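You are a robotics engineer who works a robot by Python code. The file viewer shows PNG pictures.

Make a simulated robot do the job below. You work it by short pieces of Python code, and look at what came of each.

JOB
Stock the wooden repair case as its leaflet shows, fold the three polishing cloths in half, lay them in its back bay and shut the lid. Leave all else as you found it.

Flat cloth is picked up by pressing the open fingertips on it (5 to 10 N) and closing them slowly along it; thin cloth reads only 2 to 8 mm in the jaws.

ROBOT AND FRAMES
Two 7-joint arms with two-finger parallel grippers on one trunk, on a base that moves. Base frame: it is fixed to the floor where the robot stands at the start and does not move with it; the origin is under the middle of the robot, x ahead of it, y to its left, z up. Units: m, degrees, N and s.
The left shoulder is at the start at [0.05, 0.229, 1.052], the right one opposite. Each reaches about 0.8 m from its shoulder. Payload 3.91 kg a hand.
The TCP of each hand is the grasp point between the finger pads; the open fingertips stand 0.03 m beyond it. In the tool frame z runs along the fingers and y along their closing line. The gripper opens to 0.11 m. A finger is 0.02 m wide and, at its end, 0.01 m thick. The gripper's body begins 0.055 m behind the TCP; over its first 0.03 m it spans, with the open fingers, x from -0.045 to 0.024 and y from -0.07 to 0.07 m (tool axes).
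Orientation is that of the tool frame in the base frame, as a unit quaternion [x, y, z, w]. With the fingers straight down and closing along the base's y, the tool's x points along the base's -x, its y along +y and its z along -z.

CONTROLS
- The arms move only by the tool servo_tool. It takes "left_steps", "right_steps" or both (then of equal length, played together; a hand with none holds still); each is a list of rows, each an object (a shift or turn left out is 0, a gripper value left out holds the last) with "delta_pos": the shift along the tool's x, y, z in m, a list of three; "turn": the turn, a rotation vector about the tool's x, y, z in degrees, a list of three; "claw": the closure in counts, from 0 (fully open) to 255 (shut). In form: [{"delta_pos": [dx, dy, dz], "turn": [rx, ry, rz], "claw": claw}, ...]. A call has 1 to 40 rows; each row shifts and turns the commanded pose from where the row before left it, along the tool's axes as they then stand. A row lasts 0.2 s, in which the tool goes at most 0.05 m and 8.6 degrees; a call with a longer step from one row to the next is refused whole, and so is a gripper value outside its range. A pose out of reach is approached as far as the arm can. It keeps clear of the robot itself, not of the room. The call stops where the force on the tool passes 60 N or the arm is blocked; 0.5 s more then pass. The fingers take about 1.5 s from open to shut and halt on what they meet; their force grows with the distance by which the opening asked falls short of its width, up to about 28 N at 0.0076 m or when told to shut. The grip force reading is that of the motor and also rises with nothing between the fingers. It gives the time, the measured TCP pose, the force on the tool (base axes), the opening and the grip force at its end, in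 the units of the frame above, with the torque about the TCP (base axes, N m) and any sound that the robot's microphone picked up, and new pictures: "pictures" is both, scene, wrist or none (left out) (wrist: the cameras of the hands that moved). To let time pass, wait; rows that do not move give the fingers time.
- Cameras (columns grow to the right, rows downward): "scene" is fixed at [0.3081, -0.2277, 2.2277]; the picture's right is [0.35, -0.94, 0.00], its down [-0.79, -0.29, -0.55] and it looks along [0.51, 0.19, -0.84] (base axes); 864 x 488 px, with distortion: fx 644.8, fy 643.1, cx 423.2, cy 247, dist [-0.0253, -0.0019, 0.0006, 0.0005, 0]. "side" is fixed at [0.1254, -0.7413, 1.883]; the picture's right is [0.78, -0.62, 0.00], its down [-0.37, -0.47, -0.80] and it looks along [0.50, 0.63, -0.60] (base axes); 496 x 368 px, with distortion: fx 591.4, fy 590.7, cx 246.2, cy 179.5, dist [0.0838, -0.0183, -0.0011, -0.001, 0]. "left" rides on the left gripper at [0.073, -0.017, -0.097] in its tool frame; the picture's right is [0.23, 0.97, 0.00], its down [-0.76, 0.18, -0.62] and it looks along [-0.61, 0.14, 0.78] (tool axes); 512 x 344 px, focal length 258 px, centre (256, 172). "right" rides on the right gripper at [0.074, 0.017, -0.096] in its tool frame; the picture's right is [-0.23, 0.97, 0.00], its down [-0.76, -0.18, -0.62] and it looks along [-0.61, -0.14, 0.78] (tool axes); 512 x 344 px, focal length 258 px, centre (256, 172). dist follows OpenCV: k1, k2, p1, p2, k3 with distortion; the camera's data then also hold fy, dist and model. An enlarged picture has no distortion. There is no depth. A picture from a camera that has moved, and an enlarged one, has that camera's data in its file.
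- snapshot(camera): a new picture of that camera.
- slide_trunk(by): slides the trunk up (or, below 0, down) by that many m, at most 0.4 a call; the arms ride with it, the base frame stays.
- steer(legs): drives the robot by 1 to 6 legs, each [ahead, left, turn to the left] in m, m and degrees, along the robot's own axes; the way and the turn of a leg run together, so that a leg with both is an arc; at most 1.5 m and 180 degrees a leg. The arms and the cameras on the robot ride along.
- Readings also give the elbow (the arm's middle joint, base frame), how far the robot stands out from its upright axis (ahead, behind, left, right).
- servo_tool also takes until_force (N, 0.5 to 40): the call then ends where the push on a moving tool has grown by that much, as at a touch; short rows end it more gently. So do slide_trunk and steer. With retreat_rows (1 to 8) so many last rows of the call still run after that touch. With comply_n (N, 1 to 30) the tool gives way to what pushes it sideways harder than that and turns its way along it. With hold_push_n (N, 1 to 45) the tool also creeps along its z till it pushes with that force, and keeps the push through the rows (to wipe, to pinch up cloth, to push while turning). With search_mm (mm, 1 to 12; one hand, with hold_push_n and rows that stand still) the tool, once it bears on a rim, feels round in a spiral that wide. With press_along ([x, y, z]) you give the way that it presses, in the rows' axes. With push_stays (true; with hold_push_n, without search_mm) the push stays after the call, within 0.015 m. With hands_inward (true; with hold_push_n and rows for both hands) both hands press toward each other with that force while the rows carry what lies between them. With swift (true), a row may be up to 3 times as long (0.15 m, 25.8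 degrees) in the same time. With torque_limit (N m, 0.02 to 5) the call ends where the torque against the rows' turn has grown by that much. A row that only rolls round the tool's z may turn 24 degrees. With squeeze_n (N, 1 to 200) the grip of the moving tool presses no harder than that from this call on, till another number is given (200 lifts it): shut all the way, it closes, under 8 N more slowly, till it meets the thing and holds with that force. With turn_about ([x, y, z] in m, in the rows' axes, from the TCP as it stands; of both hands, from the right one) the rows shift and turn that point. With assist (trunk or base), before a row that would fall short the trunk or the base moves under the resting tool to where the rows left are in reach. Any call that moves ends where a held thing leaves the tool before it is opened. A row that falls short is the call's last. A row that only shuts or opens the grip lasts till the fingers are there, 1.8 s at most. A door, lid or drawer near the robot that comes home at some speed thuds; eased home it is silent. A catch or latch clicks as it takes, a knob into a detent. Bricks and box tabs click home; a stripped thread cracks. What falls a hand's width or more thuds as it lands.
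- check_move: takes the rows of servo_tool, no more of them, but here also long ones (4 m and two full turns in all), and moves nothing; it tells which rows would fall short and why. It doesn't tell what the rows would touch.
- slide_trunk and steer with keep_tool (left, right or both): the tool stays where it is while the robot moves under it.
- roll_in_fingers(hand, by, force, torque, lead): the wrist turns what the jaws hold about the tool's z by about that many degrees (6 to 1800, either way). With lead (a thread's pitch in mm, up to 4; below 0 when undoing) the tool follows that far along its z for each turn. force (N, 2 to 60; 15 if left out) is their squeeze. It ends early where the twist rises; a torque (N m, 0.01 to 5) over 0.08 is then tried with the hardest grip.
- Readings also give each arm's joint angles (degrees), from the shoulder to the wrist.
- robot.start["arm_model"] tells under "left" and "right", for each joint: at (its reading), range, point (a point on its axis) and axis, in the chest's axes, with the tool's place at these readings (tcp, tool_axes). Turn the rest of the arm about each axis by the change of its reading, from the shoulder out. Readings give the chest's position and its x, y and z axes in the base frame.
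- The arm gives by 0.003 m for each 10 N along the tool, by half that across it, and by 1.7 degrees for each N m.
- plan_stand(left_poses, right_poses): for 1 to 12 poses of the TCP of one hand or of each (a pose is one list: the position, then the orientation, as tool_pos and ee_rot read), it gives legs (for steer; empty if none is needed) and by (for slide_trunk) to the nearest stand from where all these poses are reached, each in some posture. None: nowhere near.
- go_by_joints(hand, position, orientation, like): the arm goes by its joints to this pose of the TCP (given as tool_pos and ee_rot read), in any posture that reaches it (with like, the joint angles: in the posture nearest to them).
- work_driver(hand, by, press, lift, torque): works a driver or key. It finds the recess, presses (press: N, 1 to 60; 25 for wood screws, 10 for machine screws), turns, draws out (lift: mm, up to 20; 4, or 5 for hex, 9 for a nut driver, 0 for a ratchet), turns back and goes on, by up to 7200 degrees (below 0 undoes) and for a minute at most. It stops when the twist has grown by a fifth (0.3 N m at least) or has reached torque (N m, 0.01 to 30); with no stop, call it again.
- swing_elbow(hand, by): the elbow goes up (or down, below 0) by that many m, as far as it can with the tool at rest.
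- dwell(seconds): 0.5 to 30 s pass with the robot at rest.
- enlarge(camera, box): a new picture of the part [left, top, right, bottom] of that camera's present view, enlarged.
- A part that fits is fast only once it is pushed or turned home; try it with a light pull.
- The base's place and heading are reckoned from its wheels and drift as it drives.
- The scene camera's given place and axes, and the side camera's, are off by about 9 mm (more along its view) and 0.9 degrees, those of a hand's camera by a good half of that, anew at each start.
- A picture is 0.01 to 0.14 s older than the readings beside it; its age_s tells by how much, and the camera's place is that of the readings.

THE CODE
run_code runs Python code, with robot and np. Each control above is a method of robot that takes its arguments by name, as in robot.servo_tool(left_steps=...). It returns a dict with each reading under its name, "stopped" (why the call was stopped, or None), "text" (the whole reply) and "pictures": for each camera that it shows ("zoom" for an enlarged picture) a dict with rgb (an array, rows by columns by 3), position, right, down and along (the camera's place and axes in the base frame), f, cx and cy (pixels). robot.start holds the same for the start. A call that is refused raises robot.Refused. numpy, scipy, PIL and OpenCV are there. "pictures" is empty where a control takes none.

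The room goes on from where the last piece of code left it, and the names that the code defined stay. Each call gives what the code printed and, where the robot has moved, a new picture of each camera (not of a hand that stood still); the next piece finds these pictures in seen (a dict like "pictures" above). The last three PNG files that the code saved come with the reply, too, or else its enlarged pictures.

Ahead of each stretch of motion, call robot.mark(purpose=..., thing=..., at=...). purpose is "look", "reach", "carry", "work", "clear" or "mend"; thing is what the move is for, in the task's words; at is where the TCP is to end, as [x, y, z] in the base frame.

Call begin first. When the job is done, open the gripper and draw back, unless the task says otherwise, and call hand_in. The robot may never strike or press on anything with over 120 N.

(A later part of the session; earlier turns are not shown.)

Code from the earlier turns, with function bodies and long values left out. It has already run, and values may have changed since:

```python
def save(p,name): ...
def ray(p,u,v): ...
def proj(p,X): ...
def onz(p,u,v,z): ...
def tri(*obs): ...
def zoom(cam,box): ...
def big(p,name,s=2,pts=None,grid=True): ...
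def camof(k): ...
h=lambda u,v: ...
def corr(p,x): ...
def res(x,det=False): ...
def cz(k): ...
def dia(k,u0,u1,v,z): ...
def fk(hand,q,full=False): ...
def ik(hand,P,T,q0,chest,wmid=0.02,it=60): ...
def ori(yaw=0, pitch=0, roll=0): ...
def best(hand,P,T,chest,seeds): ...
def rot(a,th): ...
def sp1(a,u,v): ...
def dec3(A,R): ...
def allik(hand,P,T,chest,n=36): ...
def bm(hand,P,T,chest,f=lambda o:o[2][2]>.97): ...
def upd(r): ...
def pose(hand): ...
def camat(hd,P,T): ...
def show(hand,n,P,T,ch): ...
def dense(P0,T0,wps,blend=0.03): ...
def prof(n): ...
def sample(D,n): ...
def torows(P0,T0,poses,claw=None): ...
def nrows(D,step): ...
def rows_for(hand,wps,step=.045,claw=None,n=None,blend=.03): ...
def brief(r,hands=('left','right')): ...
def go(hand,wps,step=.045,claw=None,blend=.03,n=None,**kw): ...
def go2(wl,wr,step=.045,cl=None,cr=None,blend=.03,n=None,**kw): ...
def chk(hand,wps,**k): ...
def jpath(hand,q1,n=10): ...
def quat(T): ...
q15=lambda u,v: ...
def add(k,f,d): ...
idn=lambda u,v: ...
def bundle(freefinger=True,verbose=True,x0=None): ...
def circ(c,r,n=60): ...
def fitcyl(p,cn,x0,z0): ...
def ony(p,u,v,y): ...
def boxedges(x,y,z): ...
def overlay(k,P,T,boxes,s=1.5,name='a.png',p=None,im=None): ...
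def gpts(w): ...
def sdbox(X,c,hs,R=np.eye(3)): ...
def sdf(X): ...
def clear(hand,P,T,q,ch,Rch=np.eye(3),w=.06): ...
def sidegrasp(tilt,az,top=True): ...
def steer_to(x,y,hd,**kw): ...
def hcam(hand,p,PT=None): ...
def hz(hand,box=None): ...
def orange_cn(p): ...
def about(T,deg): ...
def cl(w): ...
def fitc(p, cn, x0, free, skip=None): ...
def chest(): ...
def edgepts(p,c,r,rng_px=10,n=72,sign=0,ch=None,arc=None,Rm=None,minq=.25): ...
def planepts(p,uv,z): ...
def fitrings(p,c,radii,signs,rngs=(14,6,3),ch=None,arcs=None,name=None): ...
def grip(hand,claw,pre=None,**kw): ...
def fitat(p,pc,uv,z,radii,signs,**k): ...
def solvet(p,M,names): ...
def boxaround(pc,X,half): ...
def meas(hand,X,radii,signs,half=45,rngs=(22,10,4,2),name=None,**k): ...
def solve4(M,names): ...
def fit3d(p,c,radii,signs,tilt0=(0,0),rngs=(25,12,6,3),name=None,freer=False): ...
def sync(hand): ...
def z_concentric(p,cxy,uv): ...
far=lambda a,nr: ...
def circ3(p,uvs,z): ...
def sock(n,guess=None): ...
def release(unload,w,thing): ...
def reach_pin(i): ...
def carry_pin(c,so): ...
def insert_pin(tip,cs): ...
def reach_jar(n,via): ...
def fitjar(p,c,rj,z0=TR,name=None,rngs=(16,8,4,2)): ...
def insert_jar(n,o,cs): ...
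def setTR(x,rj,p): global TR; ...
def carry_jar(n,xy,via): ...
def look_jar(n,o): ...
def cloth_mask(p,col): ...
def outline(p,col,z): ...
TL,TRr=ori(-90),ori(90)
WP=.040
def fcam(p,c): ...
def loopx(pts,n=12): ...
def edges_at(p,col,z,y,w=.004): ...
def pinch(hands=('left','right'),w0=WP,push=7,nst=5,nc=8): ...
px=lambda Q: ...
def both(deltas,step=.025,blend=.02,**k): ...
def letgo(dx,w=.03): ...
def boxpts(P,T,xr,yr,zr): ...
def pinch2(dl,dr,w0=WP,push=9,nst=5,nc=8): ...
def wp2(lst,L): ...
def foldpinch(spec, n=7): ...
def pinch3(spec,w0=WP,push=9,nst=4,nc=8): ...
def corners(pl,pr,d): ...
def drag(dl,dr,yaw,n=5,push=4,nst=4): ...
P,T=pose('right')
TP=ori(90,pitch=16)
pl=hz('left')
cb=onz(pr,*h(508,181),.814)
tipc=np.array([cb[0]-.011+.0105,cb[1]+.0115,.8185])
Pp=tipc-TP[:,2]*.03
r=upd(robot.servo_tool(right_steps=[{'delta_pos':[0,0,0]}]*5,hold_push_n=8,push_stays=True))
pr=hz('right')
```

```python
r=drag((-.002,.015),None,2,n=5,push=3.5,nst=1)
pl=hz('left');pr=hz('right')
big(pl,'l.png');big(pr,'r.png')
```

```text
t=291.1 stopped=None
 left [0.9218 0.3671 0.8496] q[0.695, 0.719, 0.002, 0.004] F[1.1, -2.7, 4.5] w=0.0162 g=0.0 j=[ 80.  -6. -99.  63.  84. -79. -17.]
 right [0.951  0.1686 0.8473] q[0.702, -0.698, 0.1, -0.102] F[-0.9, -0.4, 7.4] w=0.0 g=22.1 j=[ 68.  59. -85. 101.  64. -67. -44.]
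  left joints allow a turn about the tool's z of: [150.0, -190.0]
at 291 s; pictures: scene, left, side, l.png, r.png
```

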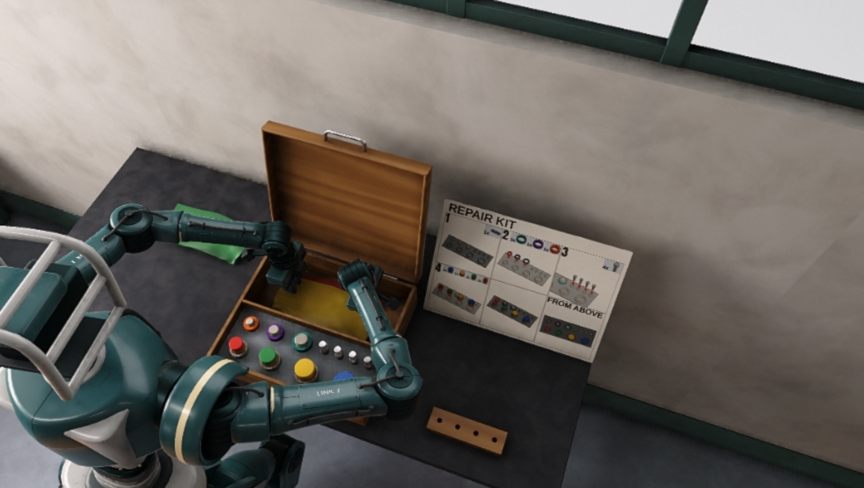

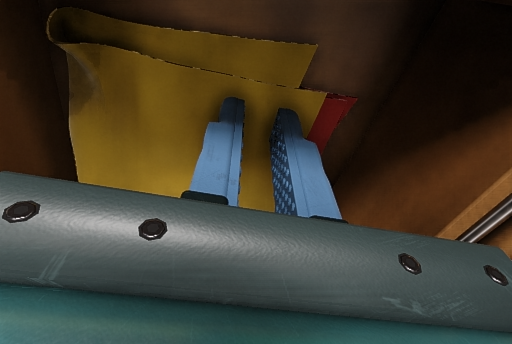

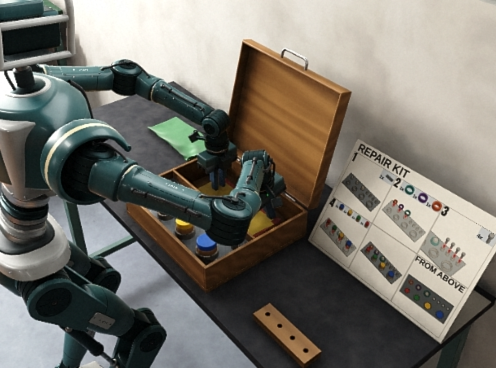

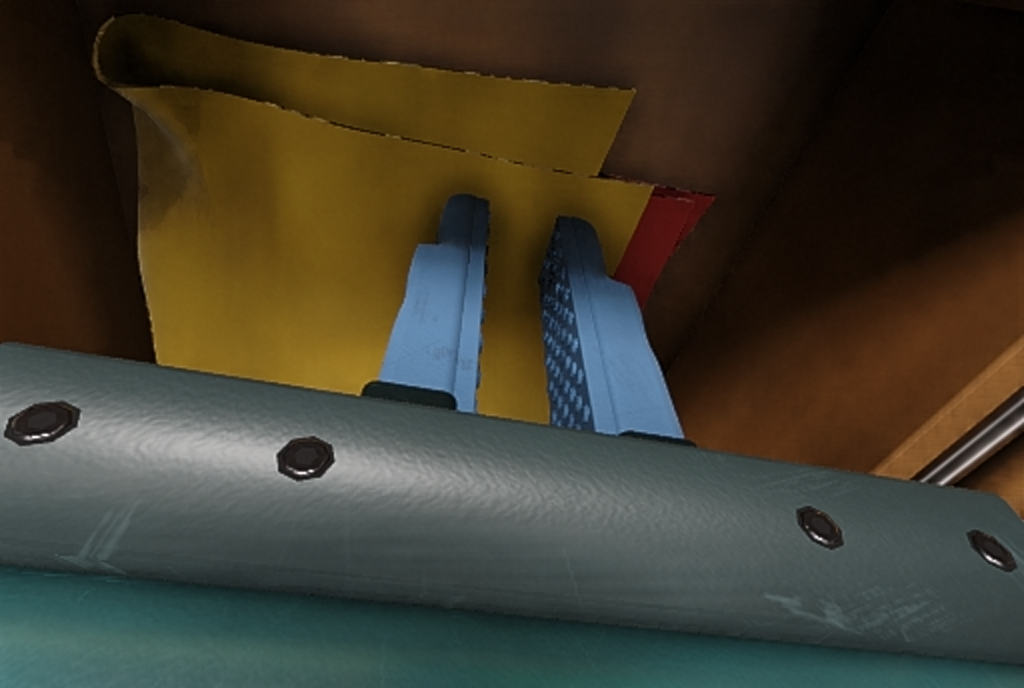

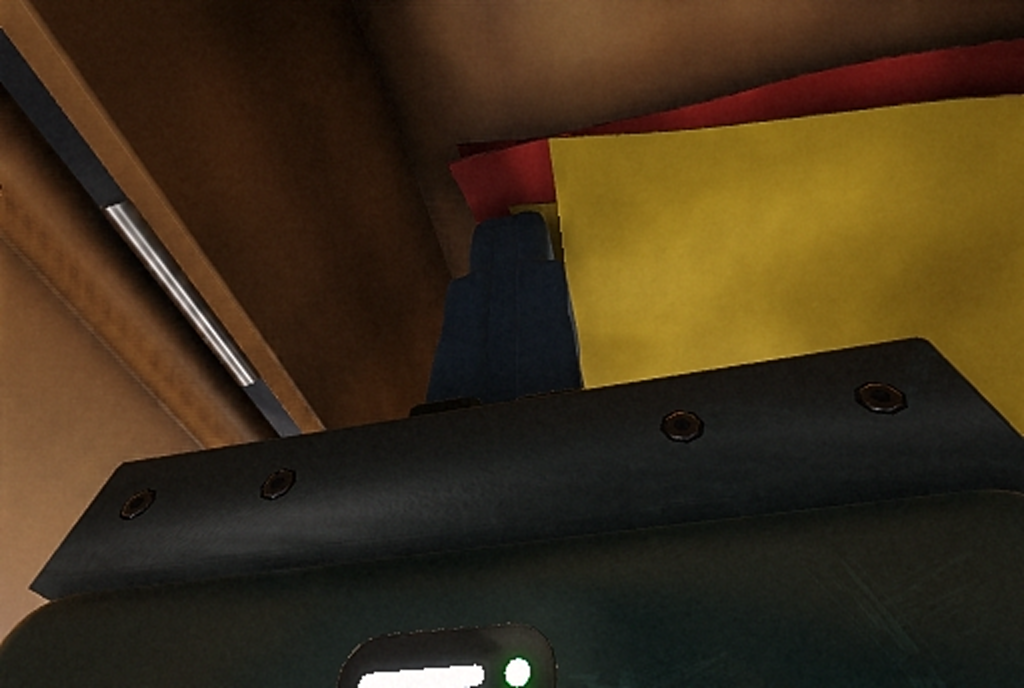

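```python
r=drag((-.006,.016),None,3,n=5,push=3.5,nst=0)
pl=hz('left');pr=hz('right')
big(pl,'l.png');big(pr,'r.png')
```

```text
t=292.6 stopped=None
 left [0.9158 0.3838 0.8496] q[0.674, 0.738, 0.004, 0.002] F[0.7, -1.7, 2.8] w=0.0162 g=0.1 j=[ 80.  -3. -99.  69.  83. -79. -12.]
 right [0.951  0.1685 0.8472] q[0.702, -0.698, 0.1, -0.102] F[-1.0, -0.3, 7.8] w=0.0 g=21.4 j=[ 68.  59. -85. 101.  64. -67. -44.]
  left joints allow a turn about the tool's z of: [160.0, -180.0]
at 293 s; pictures: scene, left, side, l.png, r.png
```

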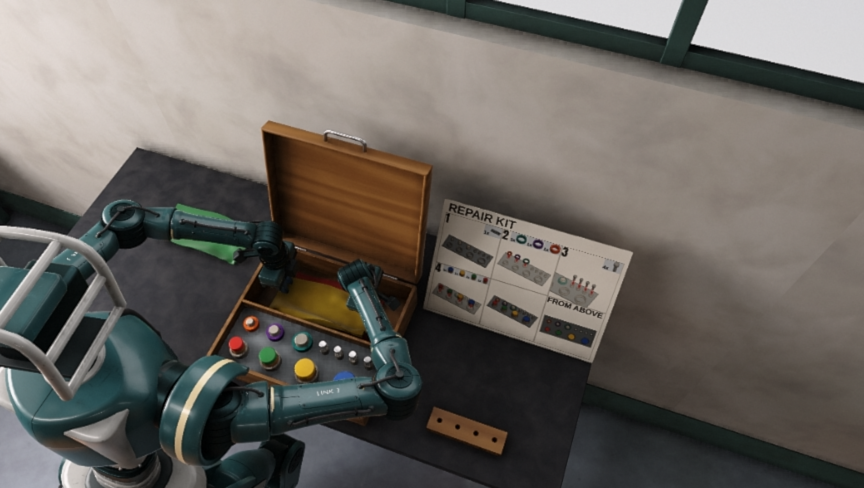

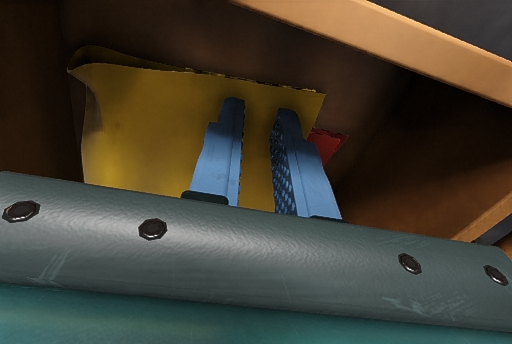

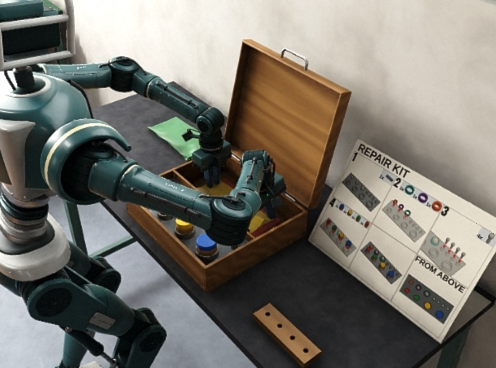

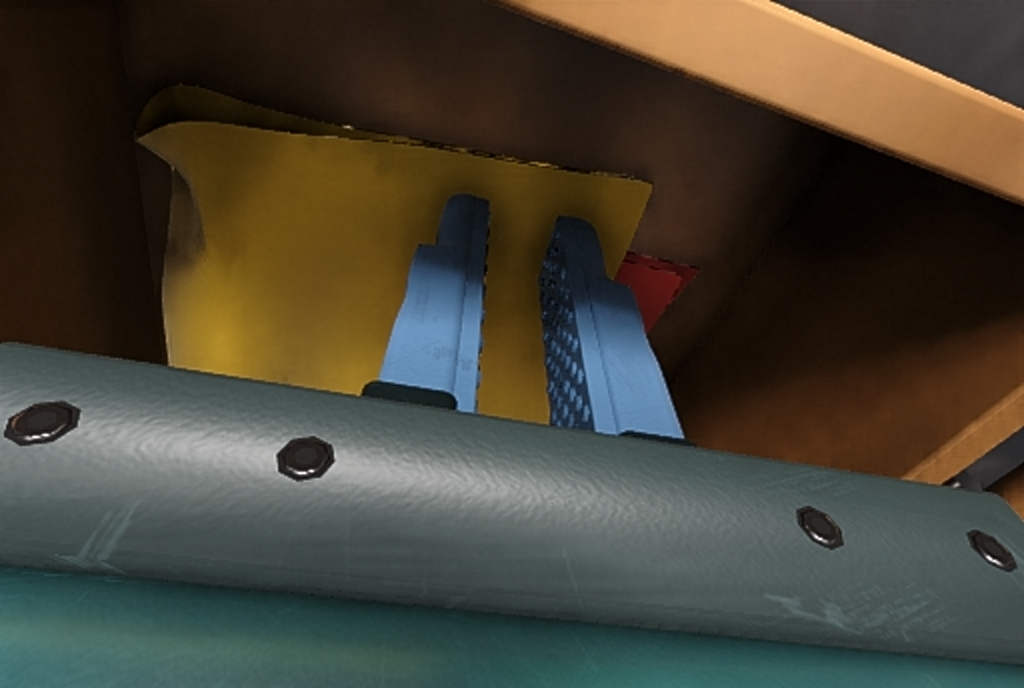

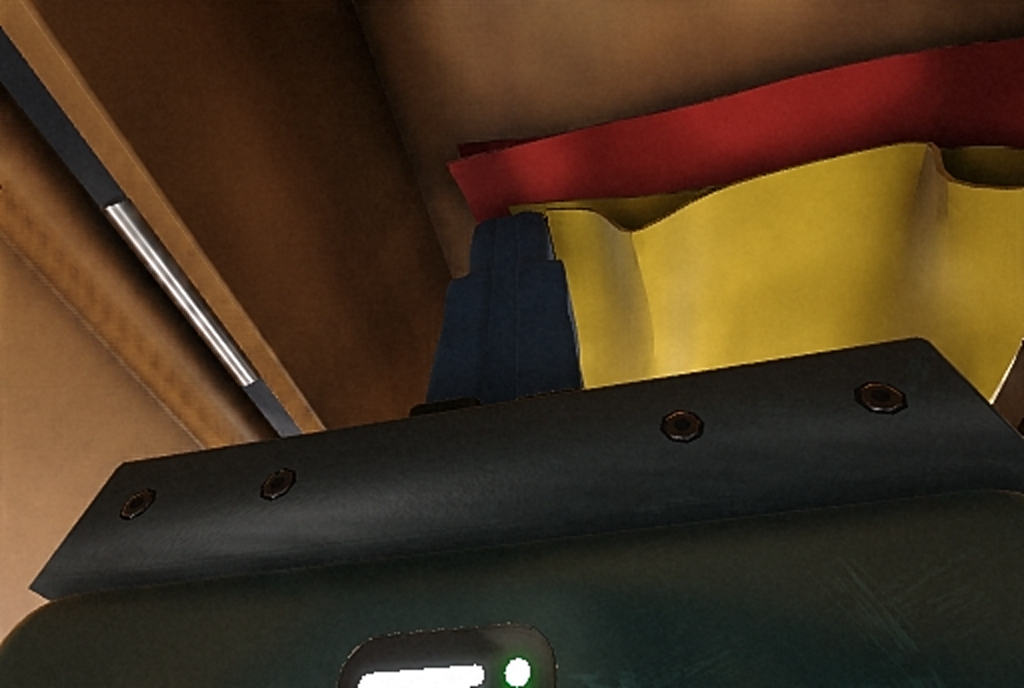

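```python
robot.mark(purpose='clear',thing='yellow polishing cloth',at=[.915,.185,.945])
Pl,Tl=pose('left');Pr,Tr=pose('right')
r=go2([(Pl+[0,0,.03],Tl),(np.array([.912,.385,.945]),TL)],[(Pr+[0,0,.02],Tr),(np.array([.915,.185,.945]),TRr)],step=.02,blend=.012)
pl=hz('left');pr=hz('right')
big(pl,'l.png');big(pr,'r.png')
```

```text
t=294.9 stopped=None
 left [0.9129 0.3863 0.9439] q[0.708, 0.707, -0.002, 0.001] F[0.2, -0.5, 0.9] w=0.0162 g=0.0 j=[ 89.  -0. -93.  74.  90. -87. -15.]
 right [0.915  0.1859 0.9422] q[-0.705, 0.709, 0.001, -0.002] F[0.0, 0.0, 0.2] w=0.0 g=22.1 j=[ 79.  57. -80. 102.  84. -93. -45.]
  left joints allow a turn about the tool's z of: [150.0, -190.0]
  right joints allow a turn about the tool's z of: [210.0, -120.0]
at 295 s; pictures: scene, right, left, side, l.png, r.png
```

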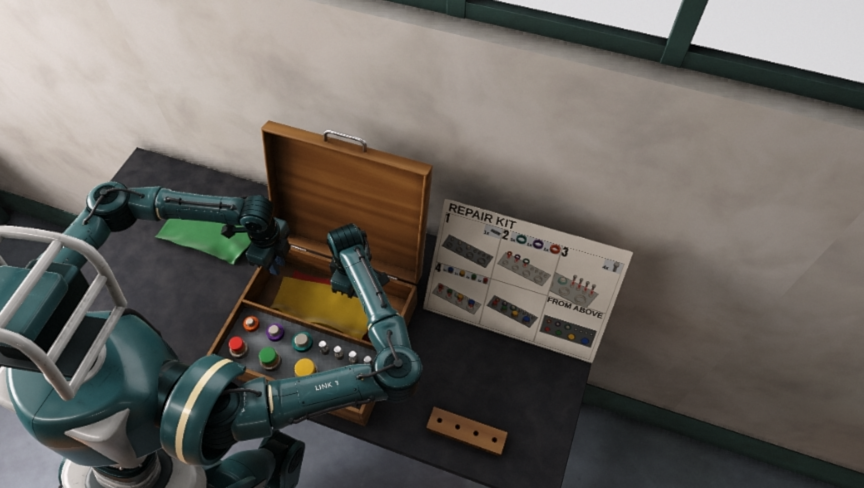

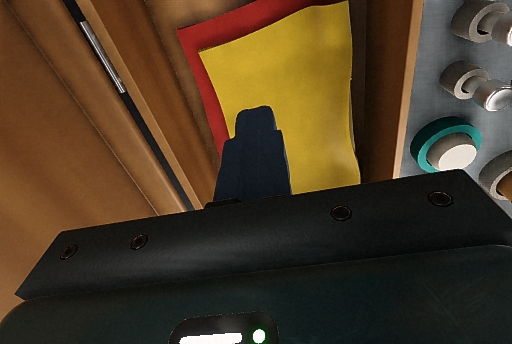

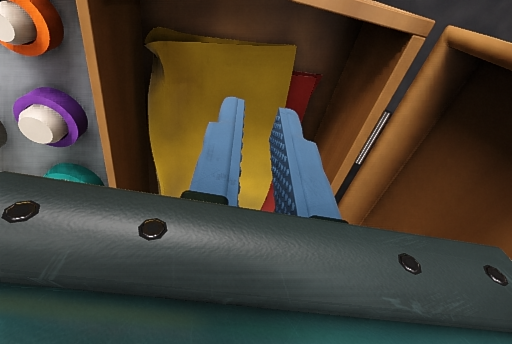

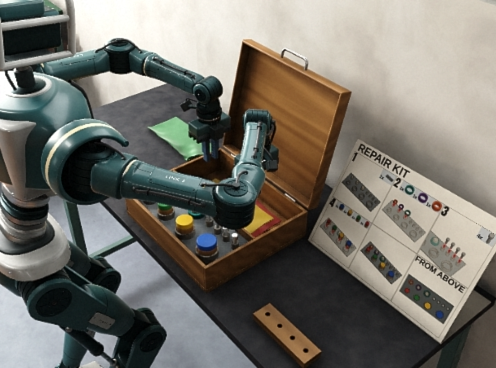

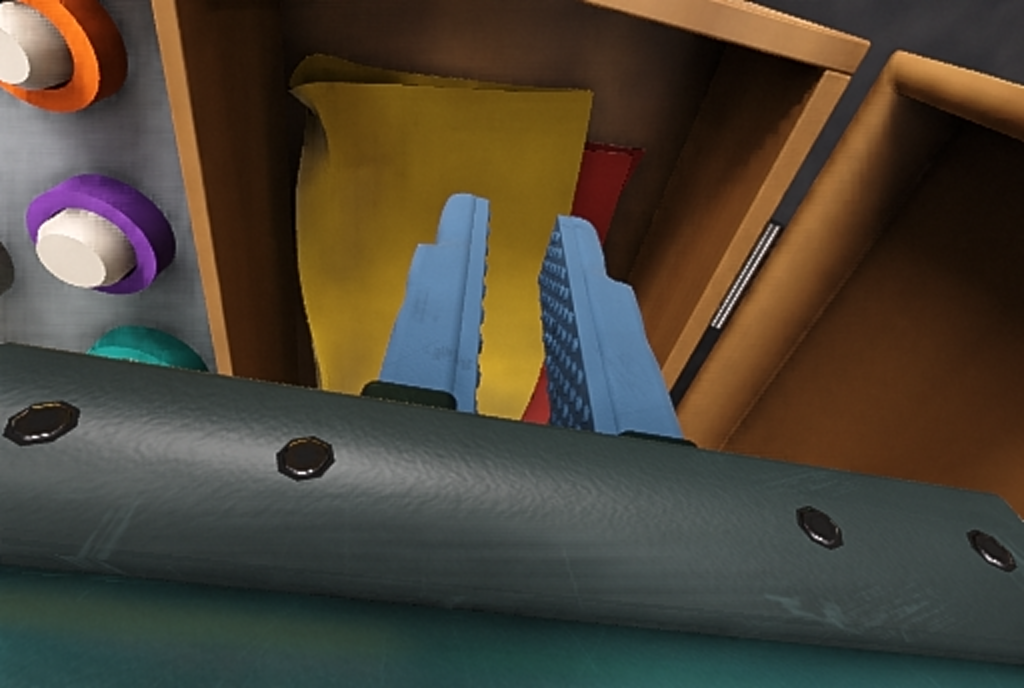

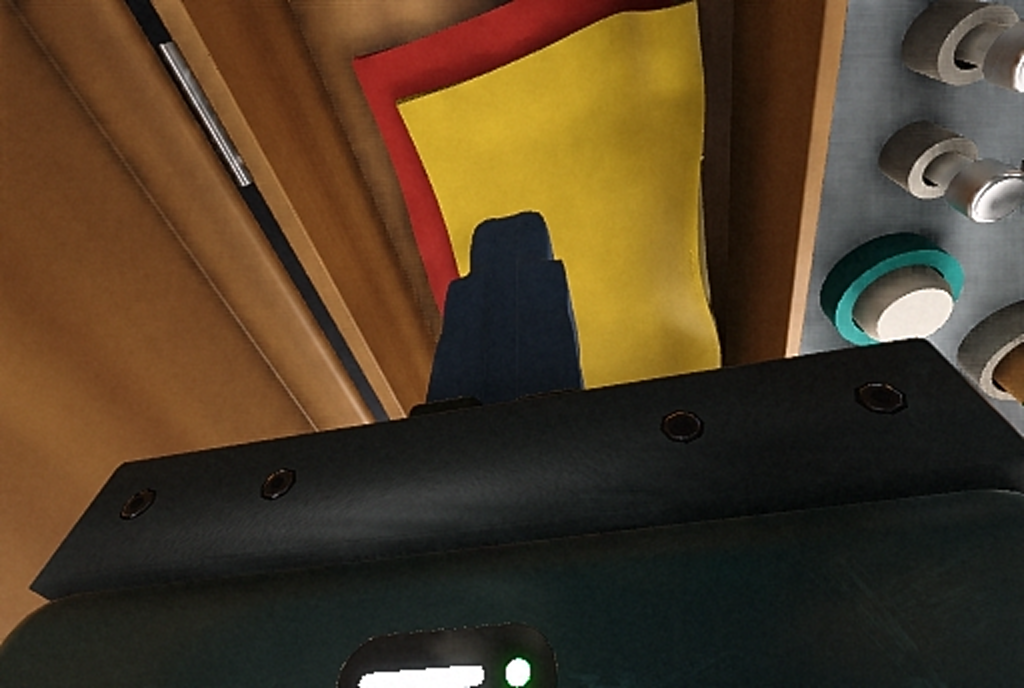

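```python
zs0=fcam(zoom('side',[140,105,225,168]),'side');zc0=fcam(zoom('scene',[148,195,268,272]),'scene')
robot.mark(purpose='reach',thing='green polishing cloth',at=[.937,.57,.84])
r=go2(*wp2([(.912,.62,.948,0),(.93,.665,.895,0)],.192),step=.04,blend=.03,cl=cl(WP),cr=cl(WP))
pl=hz('left');pr=hz('right')
al=hz('left',[150,0,390,161]);ar=hz('right',[130,0,370,161])
big(al,'l.png');big(ar,'r.png');big(zs0,'s.png',2)
```

```text
t=298.0 stopped=None
 left [0.9291 0.7603 0.8965] q[0.707, 0.707, 0.002, -0.002] F[0.3, 0.1, 0.5] w=0.0403 g=0.0 j=[ 85.  56. -96.  97.  86. -81. -48.]
 right [0.9295 0.568  0.8923] q[0.708, -0.706, 0.002, -0.001] F[-0.3, 0.0, 0.4] w=0.0399 g=0.1 j=[ 78.  -7. -87.  62.  77. -88. -21.]
  left joints allow a turn about the tool's z of: [120.0, -220.0]
  right joints allow a turn about the tool's z of: [200.0, -150.0]
at 298 s; pictures: scene, right, left, side, l.png, r.png, s.png
```

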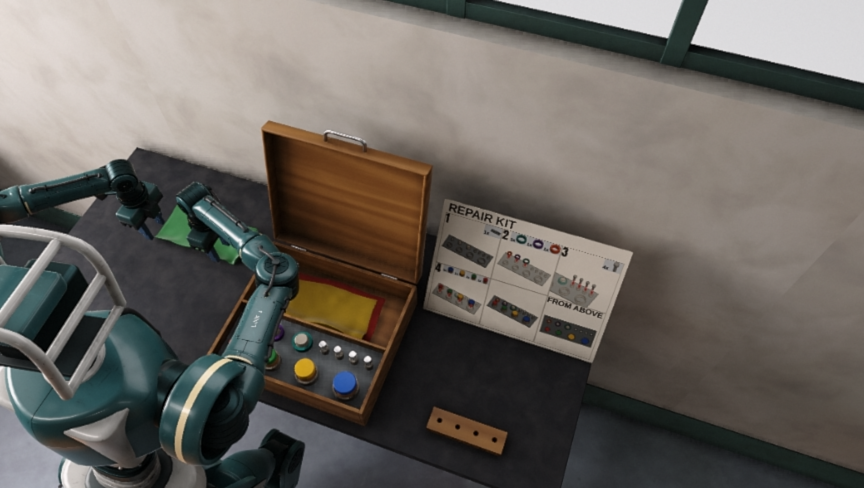

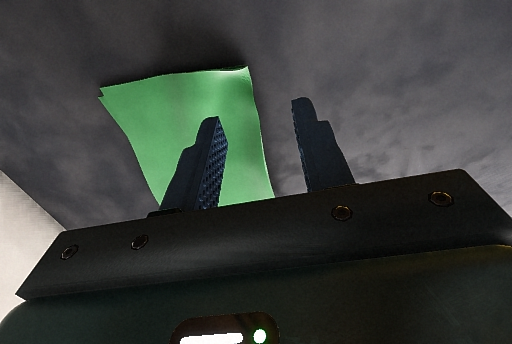

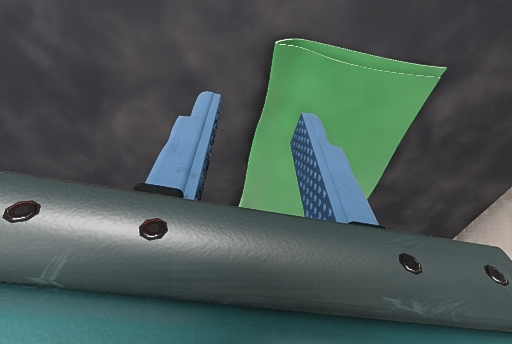

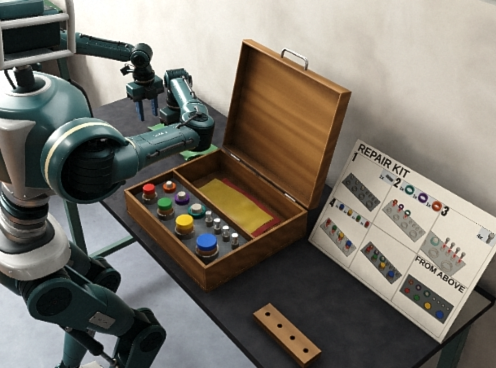

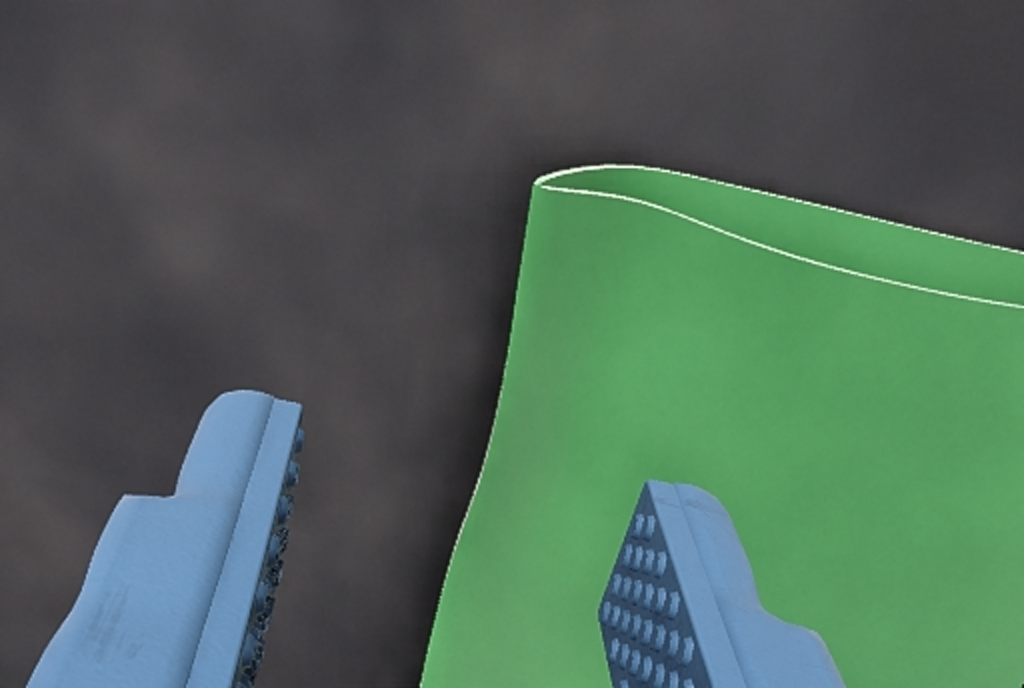

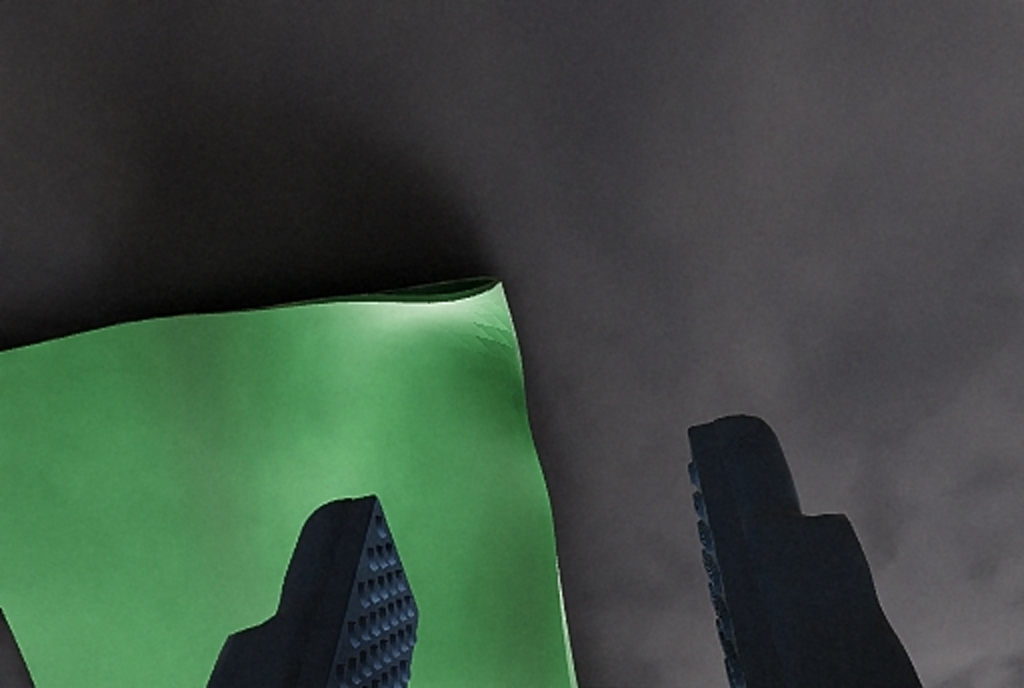

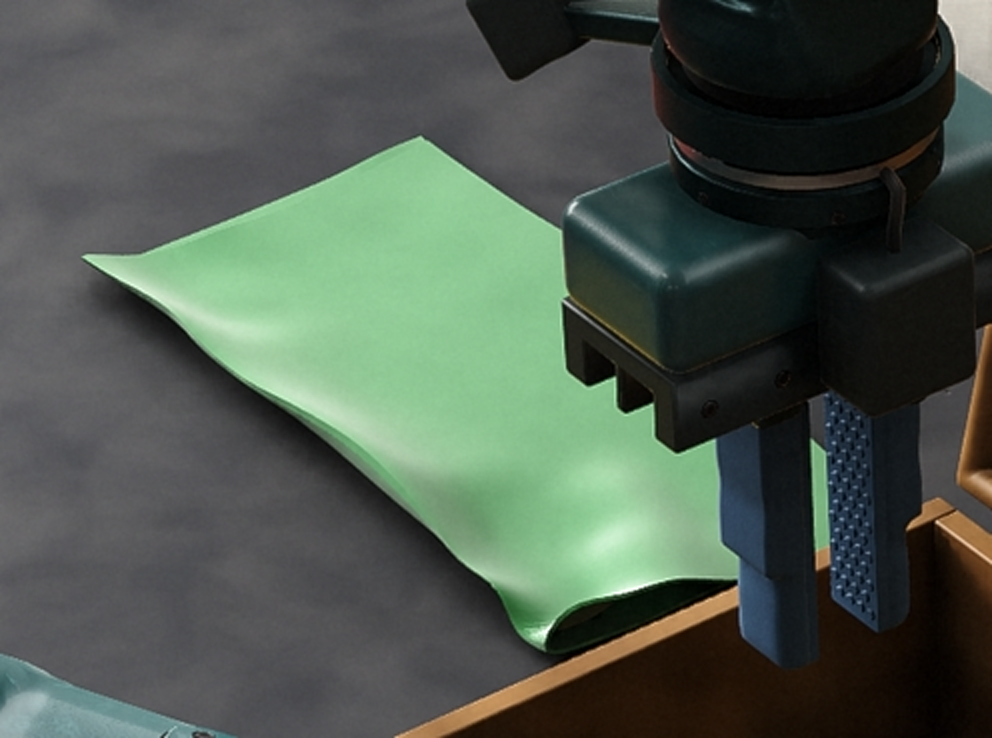

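```python
zsd=dict(zs0);zsd['position']=np.array(zs0['position'])+np.array([-.001,.004,0])
print('L corner',tri((al,*h(535,183)),(zsd,*h(82,257))))
print('L hem corner',tri((pl,446,68),(zsd,*h(420,137))))
print('R corner',tri((ar,*h(500,282)),(zsd,*h(553,654))))
def near_x(p,z,y):
    Q=outline(p,'green',z);m=np.abs(Q[:,1]-y)<.002
    return Q[m,0].min() if m.any() else np.nan
for uv in((110,277),(135,292),(160,310),(190,340),(215,363),(250,388),(300,420),(350,455),(400,500),(450,552),(495,587),(510,615),(525,642)):
    best=None
    for z in np.arange(.798,.835,.001):
        X=onz(zsd,*h(*uv),z);p=pl if X[1]>.68 else pr
        e=X[0]-near_x(p,z,X[1])
        if best is None or abs(e)<abs(best[0]): best=(e,X)
    print(uv,best[1].round(4),round(best[0],4))
big(zc0,'c.png',1)
```

```text
L corner (array([0.9345, 0.7899, 0.8109]), [0.0004, 0.0004])
L hem corner (array([1.0569, 0.7991, 0.8011]), [0.0001, 0.0001])
R corner (array([0.9352, 0.5509, 0.8035]), [0.0013, 0.0013])
(110, 277) [0.9349 0.774  0.812 ] 0.0
(135, 292) [0.9363 0.7627 0.812 ] -0.0004
(160, 310) [0.9377 0.7515 0.811 ] -0.0
(190, 340) [0.9368 0.7341 0.81  ] -0.0001
(215, 363) [0.9361 0.7195 0.81  ] -0.0002
(250, 388) [0.9362 0.701  0.811 ] -0.0002
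(300, 420) [0.94   0.6812 0.809 ] 0.0018
(350, 455) [0.9399 0.6551 0.811 ] -0.0002
(400, 500) [0.9394 0.6291 0.81  ] 0.0002
(450, 552) [0.9348 0.597  0.812 ] 0.0002
(495, 587) [0.9344 0.5743 0.813 ] 0.0002
(510, 615) [0.9347 0.5682 0.807 ] 0.0001
(525, 642) [0.9346 0.5612 0.802 ] -0.0003
at 298 s; pictures: c.png
```

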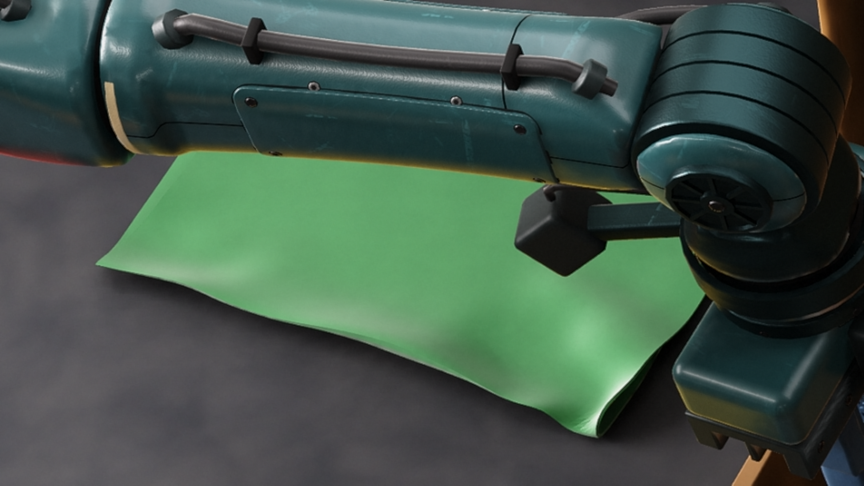

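```python
WG=.046
r=go2([(np.array([.951,.762,.865]),TL),(np.array([.953,.762,.841]),TL)],[(np.array([.950,.583,.863]),TRr),(np.array([.952,.584,.840]),TRr)],step=.018,blend=.012,cl=cl(WG),cr=cl(WG))
rows=[{'delta_pos':[0,0,0]}]*4
r=upd(robot.servo_tool(left_steps=rows,right_steps=rows,hold_push_n=5));brief(r)
al=hz('left',[150,20,390,181]);ar=hz('right',[130,20,370,181])
big(al,'l.png');big(ar,'r.png');big(zoom('side',[130,100,215,163]),'s.png',2)
```

```text
t=299.8 stopped=None
 left [0.9528 0.7613 0.841 ] q[0.708, 0.706, 0.001, 0.002] F[0.5, -0.3, 0.3] w=0.0462 g=0.1 j=[ 78.  51. -96.  88.  83. -74. -52.]
 right [0.9519 0.5843 0.8395] q[-0.706, 0.708, -0.001, -0.001] F[0.0, -0.1, 0.3] w=0.0459 g=0.0 j=[ 73. -15. -88.  44.  74. -83. -30.]
  left joints allow a turn about the tool's z of: [120.0, -220.0]
  right joints allow a turn about the tool's z of: [200.0, -140.0]
t=300.9 stopped=None
 left [0.9536 0.7619 0.8349] q[0.708, 0.706, 0.001, 0.002] F[-0.1, -0.4, 3.3] w=0.0462 g=0.2 j=[ 78.  51. -96.  87.  83. -74. -53.]
 right [0.9525 0.584  0.8334] q[-0.705, 0.709, -0.002, -0.001] F[-0.2, -0.1, 1.0] w=0.0459 g=0.0 j=[ 73. -16. -89.  43.  74. -82. -30.]
  left joints allow a turn about the tool's z of: [120.0, -220.0]
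  right joints allow a turn about the tool's z of: [210.0, -140.0]
at 301 s; pictures: scene, right, left, side, l.png, r.png, s.png
```

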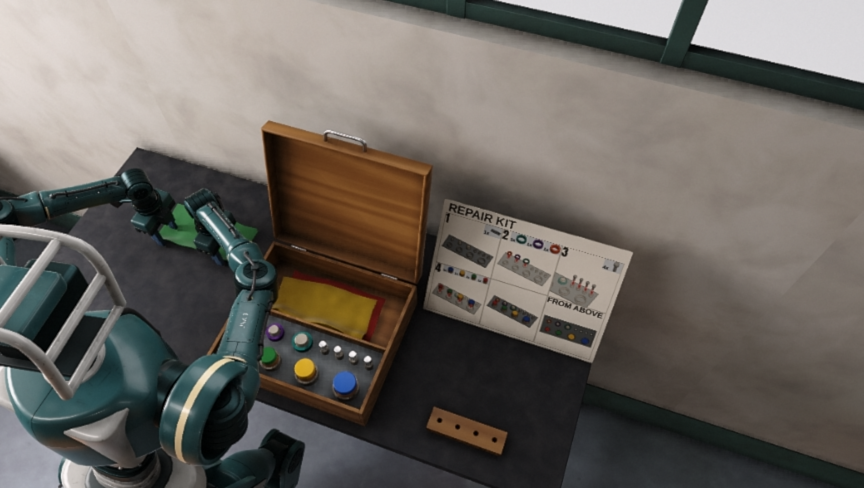

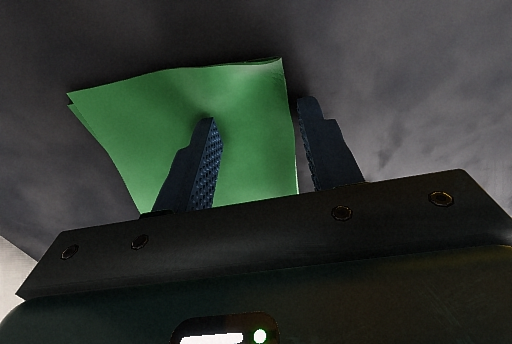

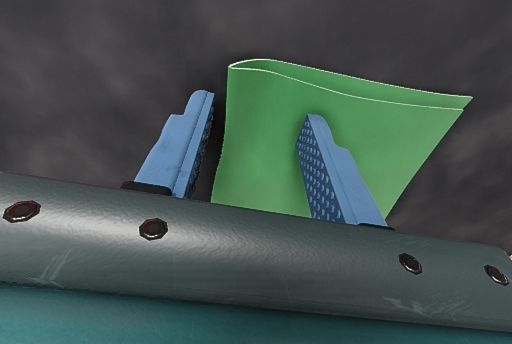

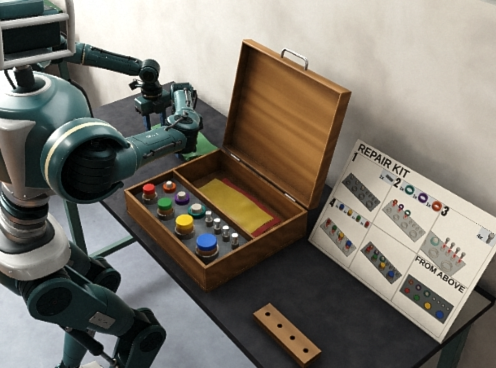

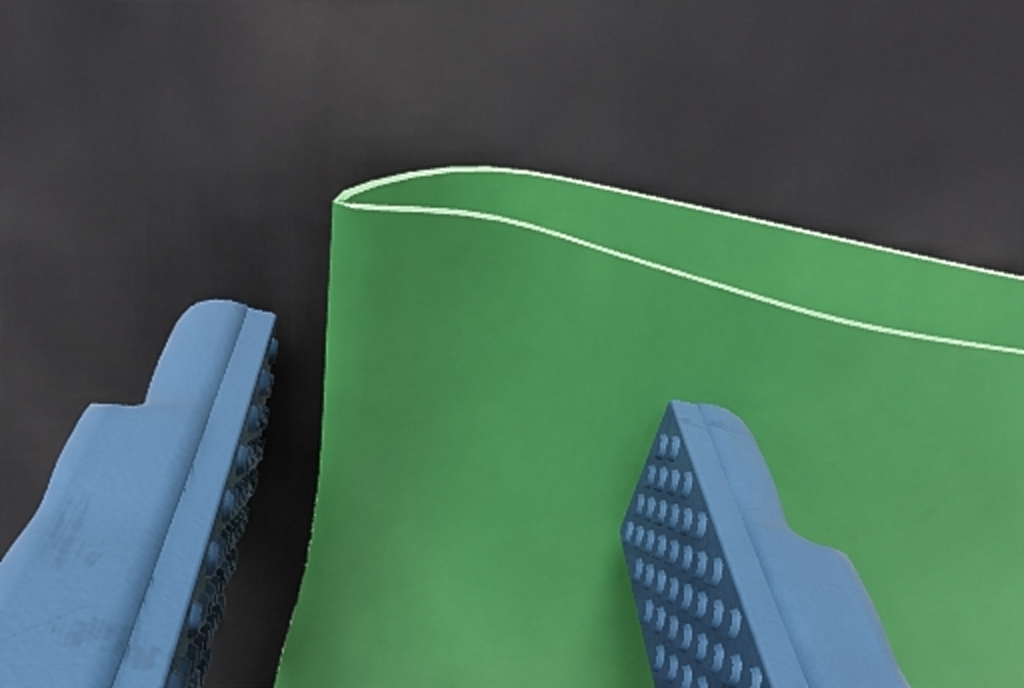

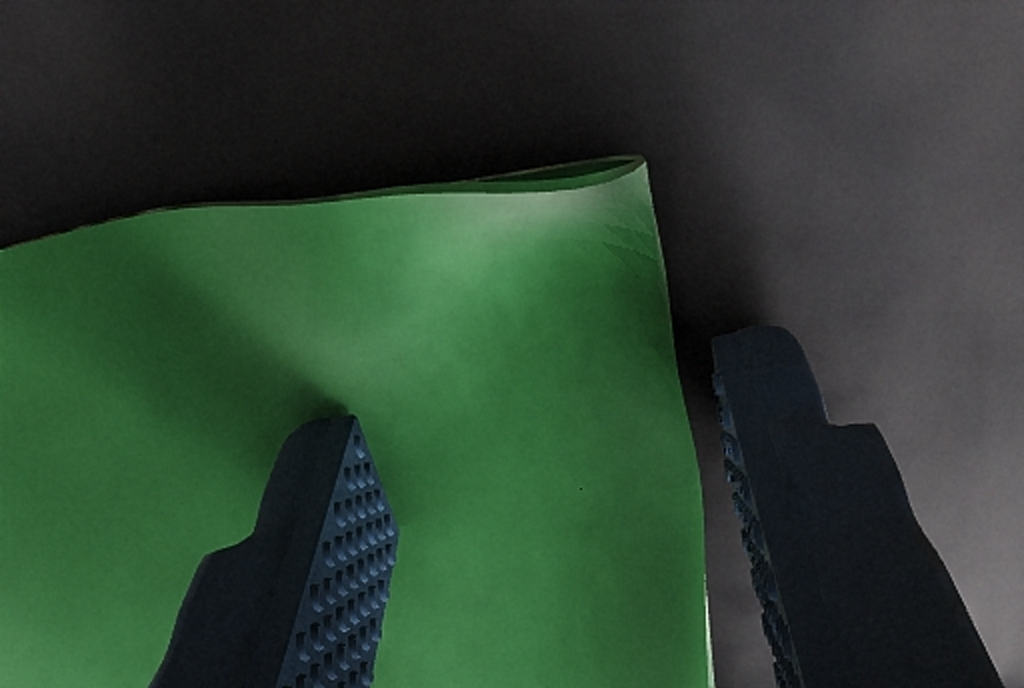

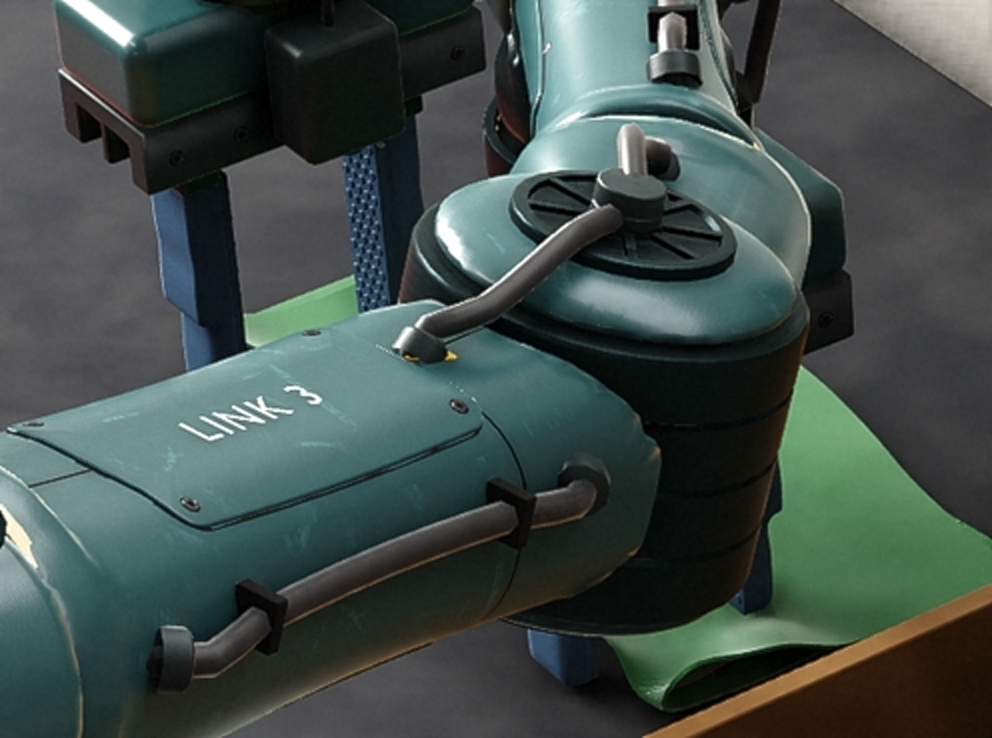

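```python
def sweep(w0,w1,n,push=6,nst=2,shut=False,hands=('left','right')):
    R={}
    for hd in hands:
        P,T=pose(hd);v=T.T@np.array([(w0-max(w1,.004))/2/n,0,0])
        R[hd+'_steps']=[{'delta_pos':[0,0,0]} for _ in range(nst)]+[{'delta_pos':[float(x) for x in v],'claw':cl(w0+(w1-w0)*(i+1)/n)} for i in range(n)]+([{'claw':255}] if shut else [])
    r=upd(robot.servo_tool(**R,hold_push_n=push,squeeze_n=200));brief(r);return r
r=sweep(WG,.02,5)
al=hz('left',[150,20,390,181]);ar=hz('right',[130,20,370,181])
big(al,'l.png');big(ar,'r.png');big(zoom('side',[130,100,215,163]),'s.png',2)
```

```text
t=302.7 stopped=None
 left [0.9636 0.7612 0.8349] q[0.705, 0.709, 0.002, 0.001] F[-3.9, -1.0, 6.5] w=0.0185 g=0.6 j=[ 78.  49. -96.  83.  83. -74. -54.]
 right [0.9637 0.5845 0.8326] q[-0.706, 0.708, -0.001, 0.0] F[-3.6, -0.5, 6.4] w=0.0191 g=0.2 j=[ 73. -18. -88.  36.  74. -81. -34.]
  left joints allow a turn about the tool's z of: [110.0, -230.0]
  right joints allow a turn about the tool's z of: [210.0, -130.0]
at 303 s; pictures: scene, right, left, side, l.png, r.png, s.png
```

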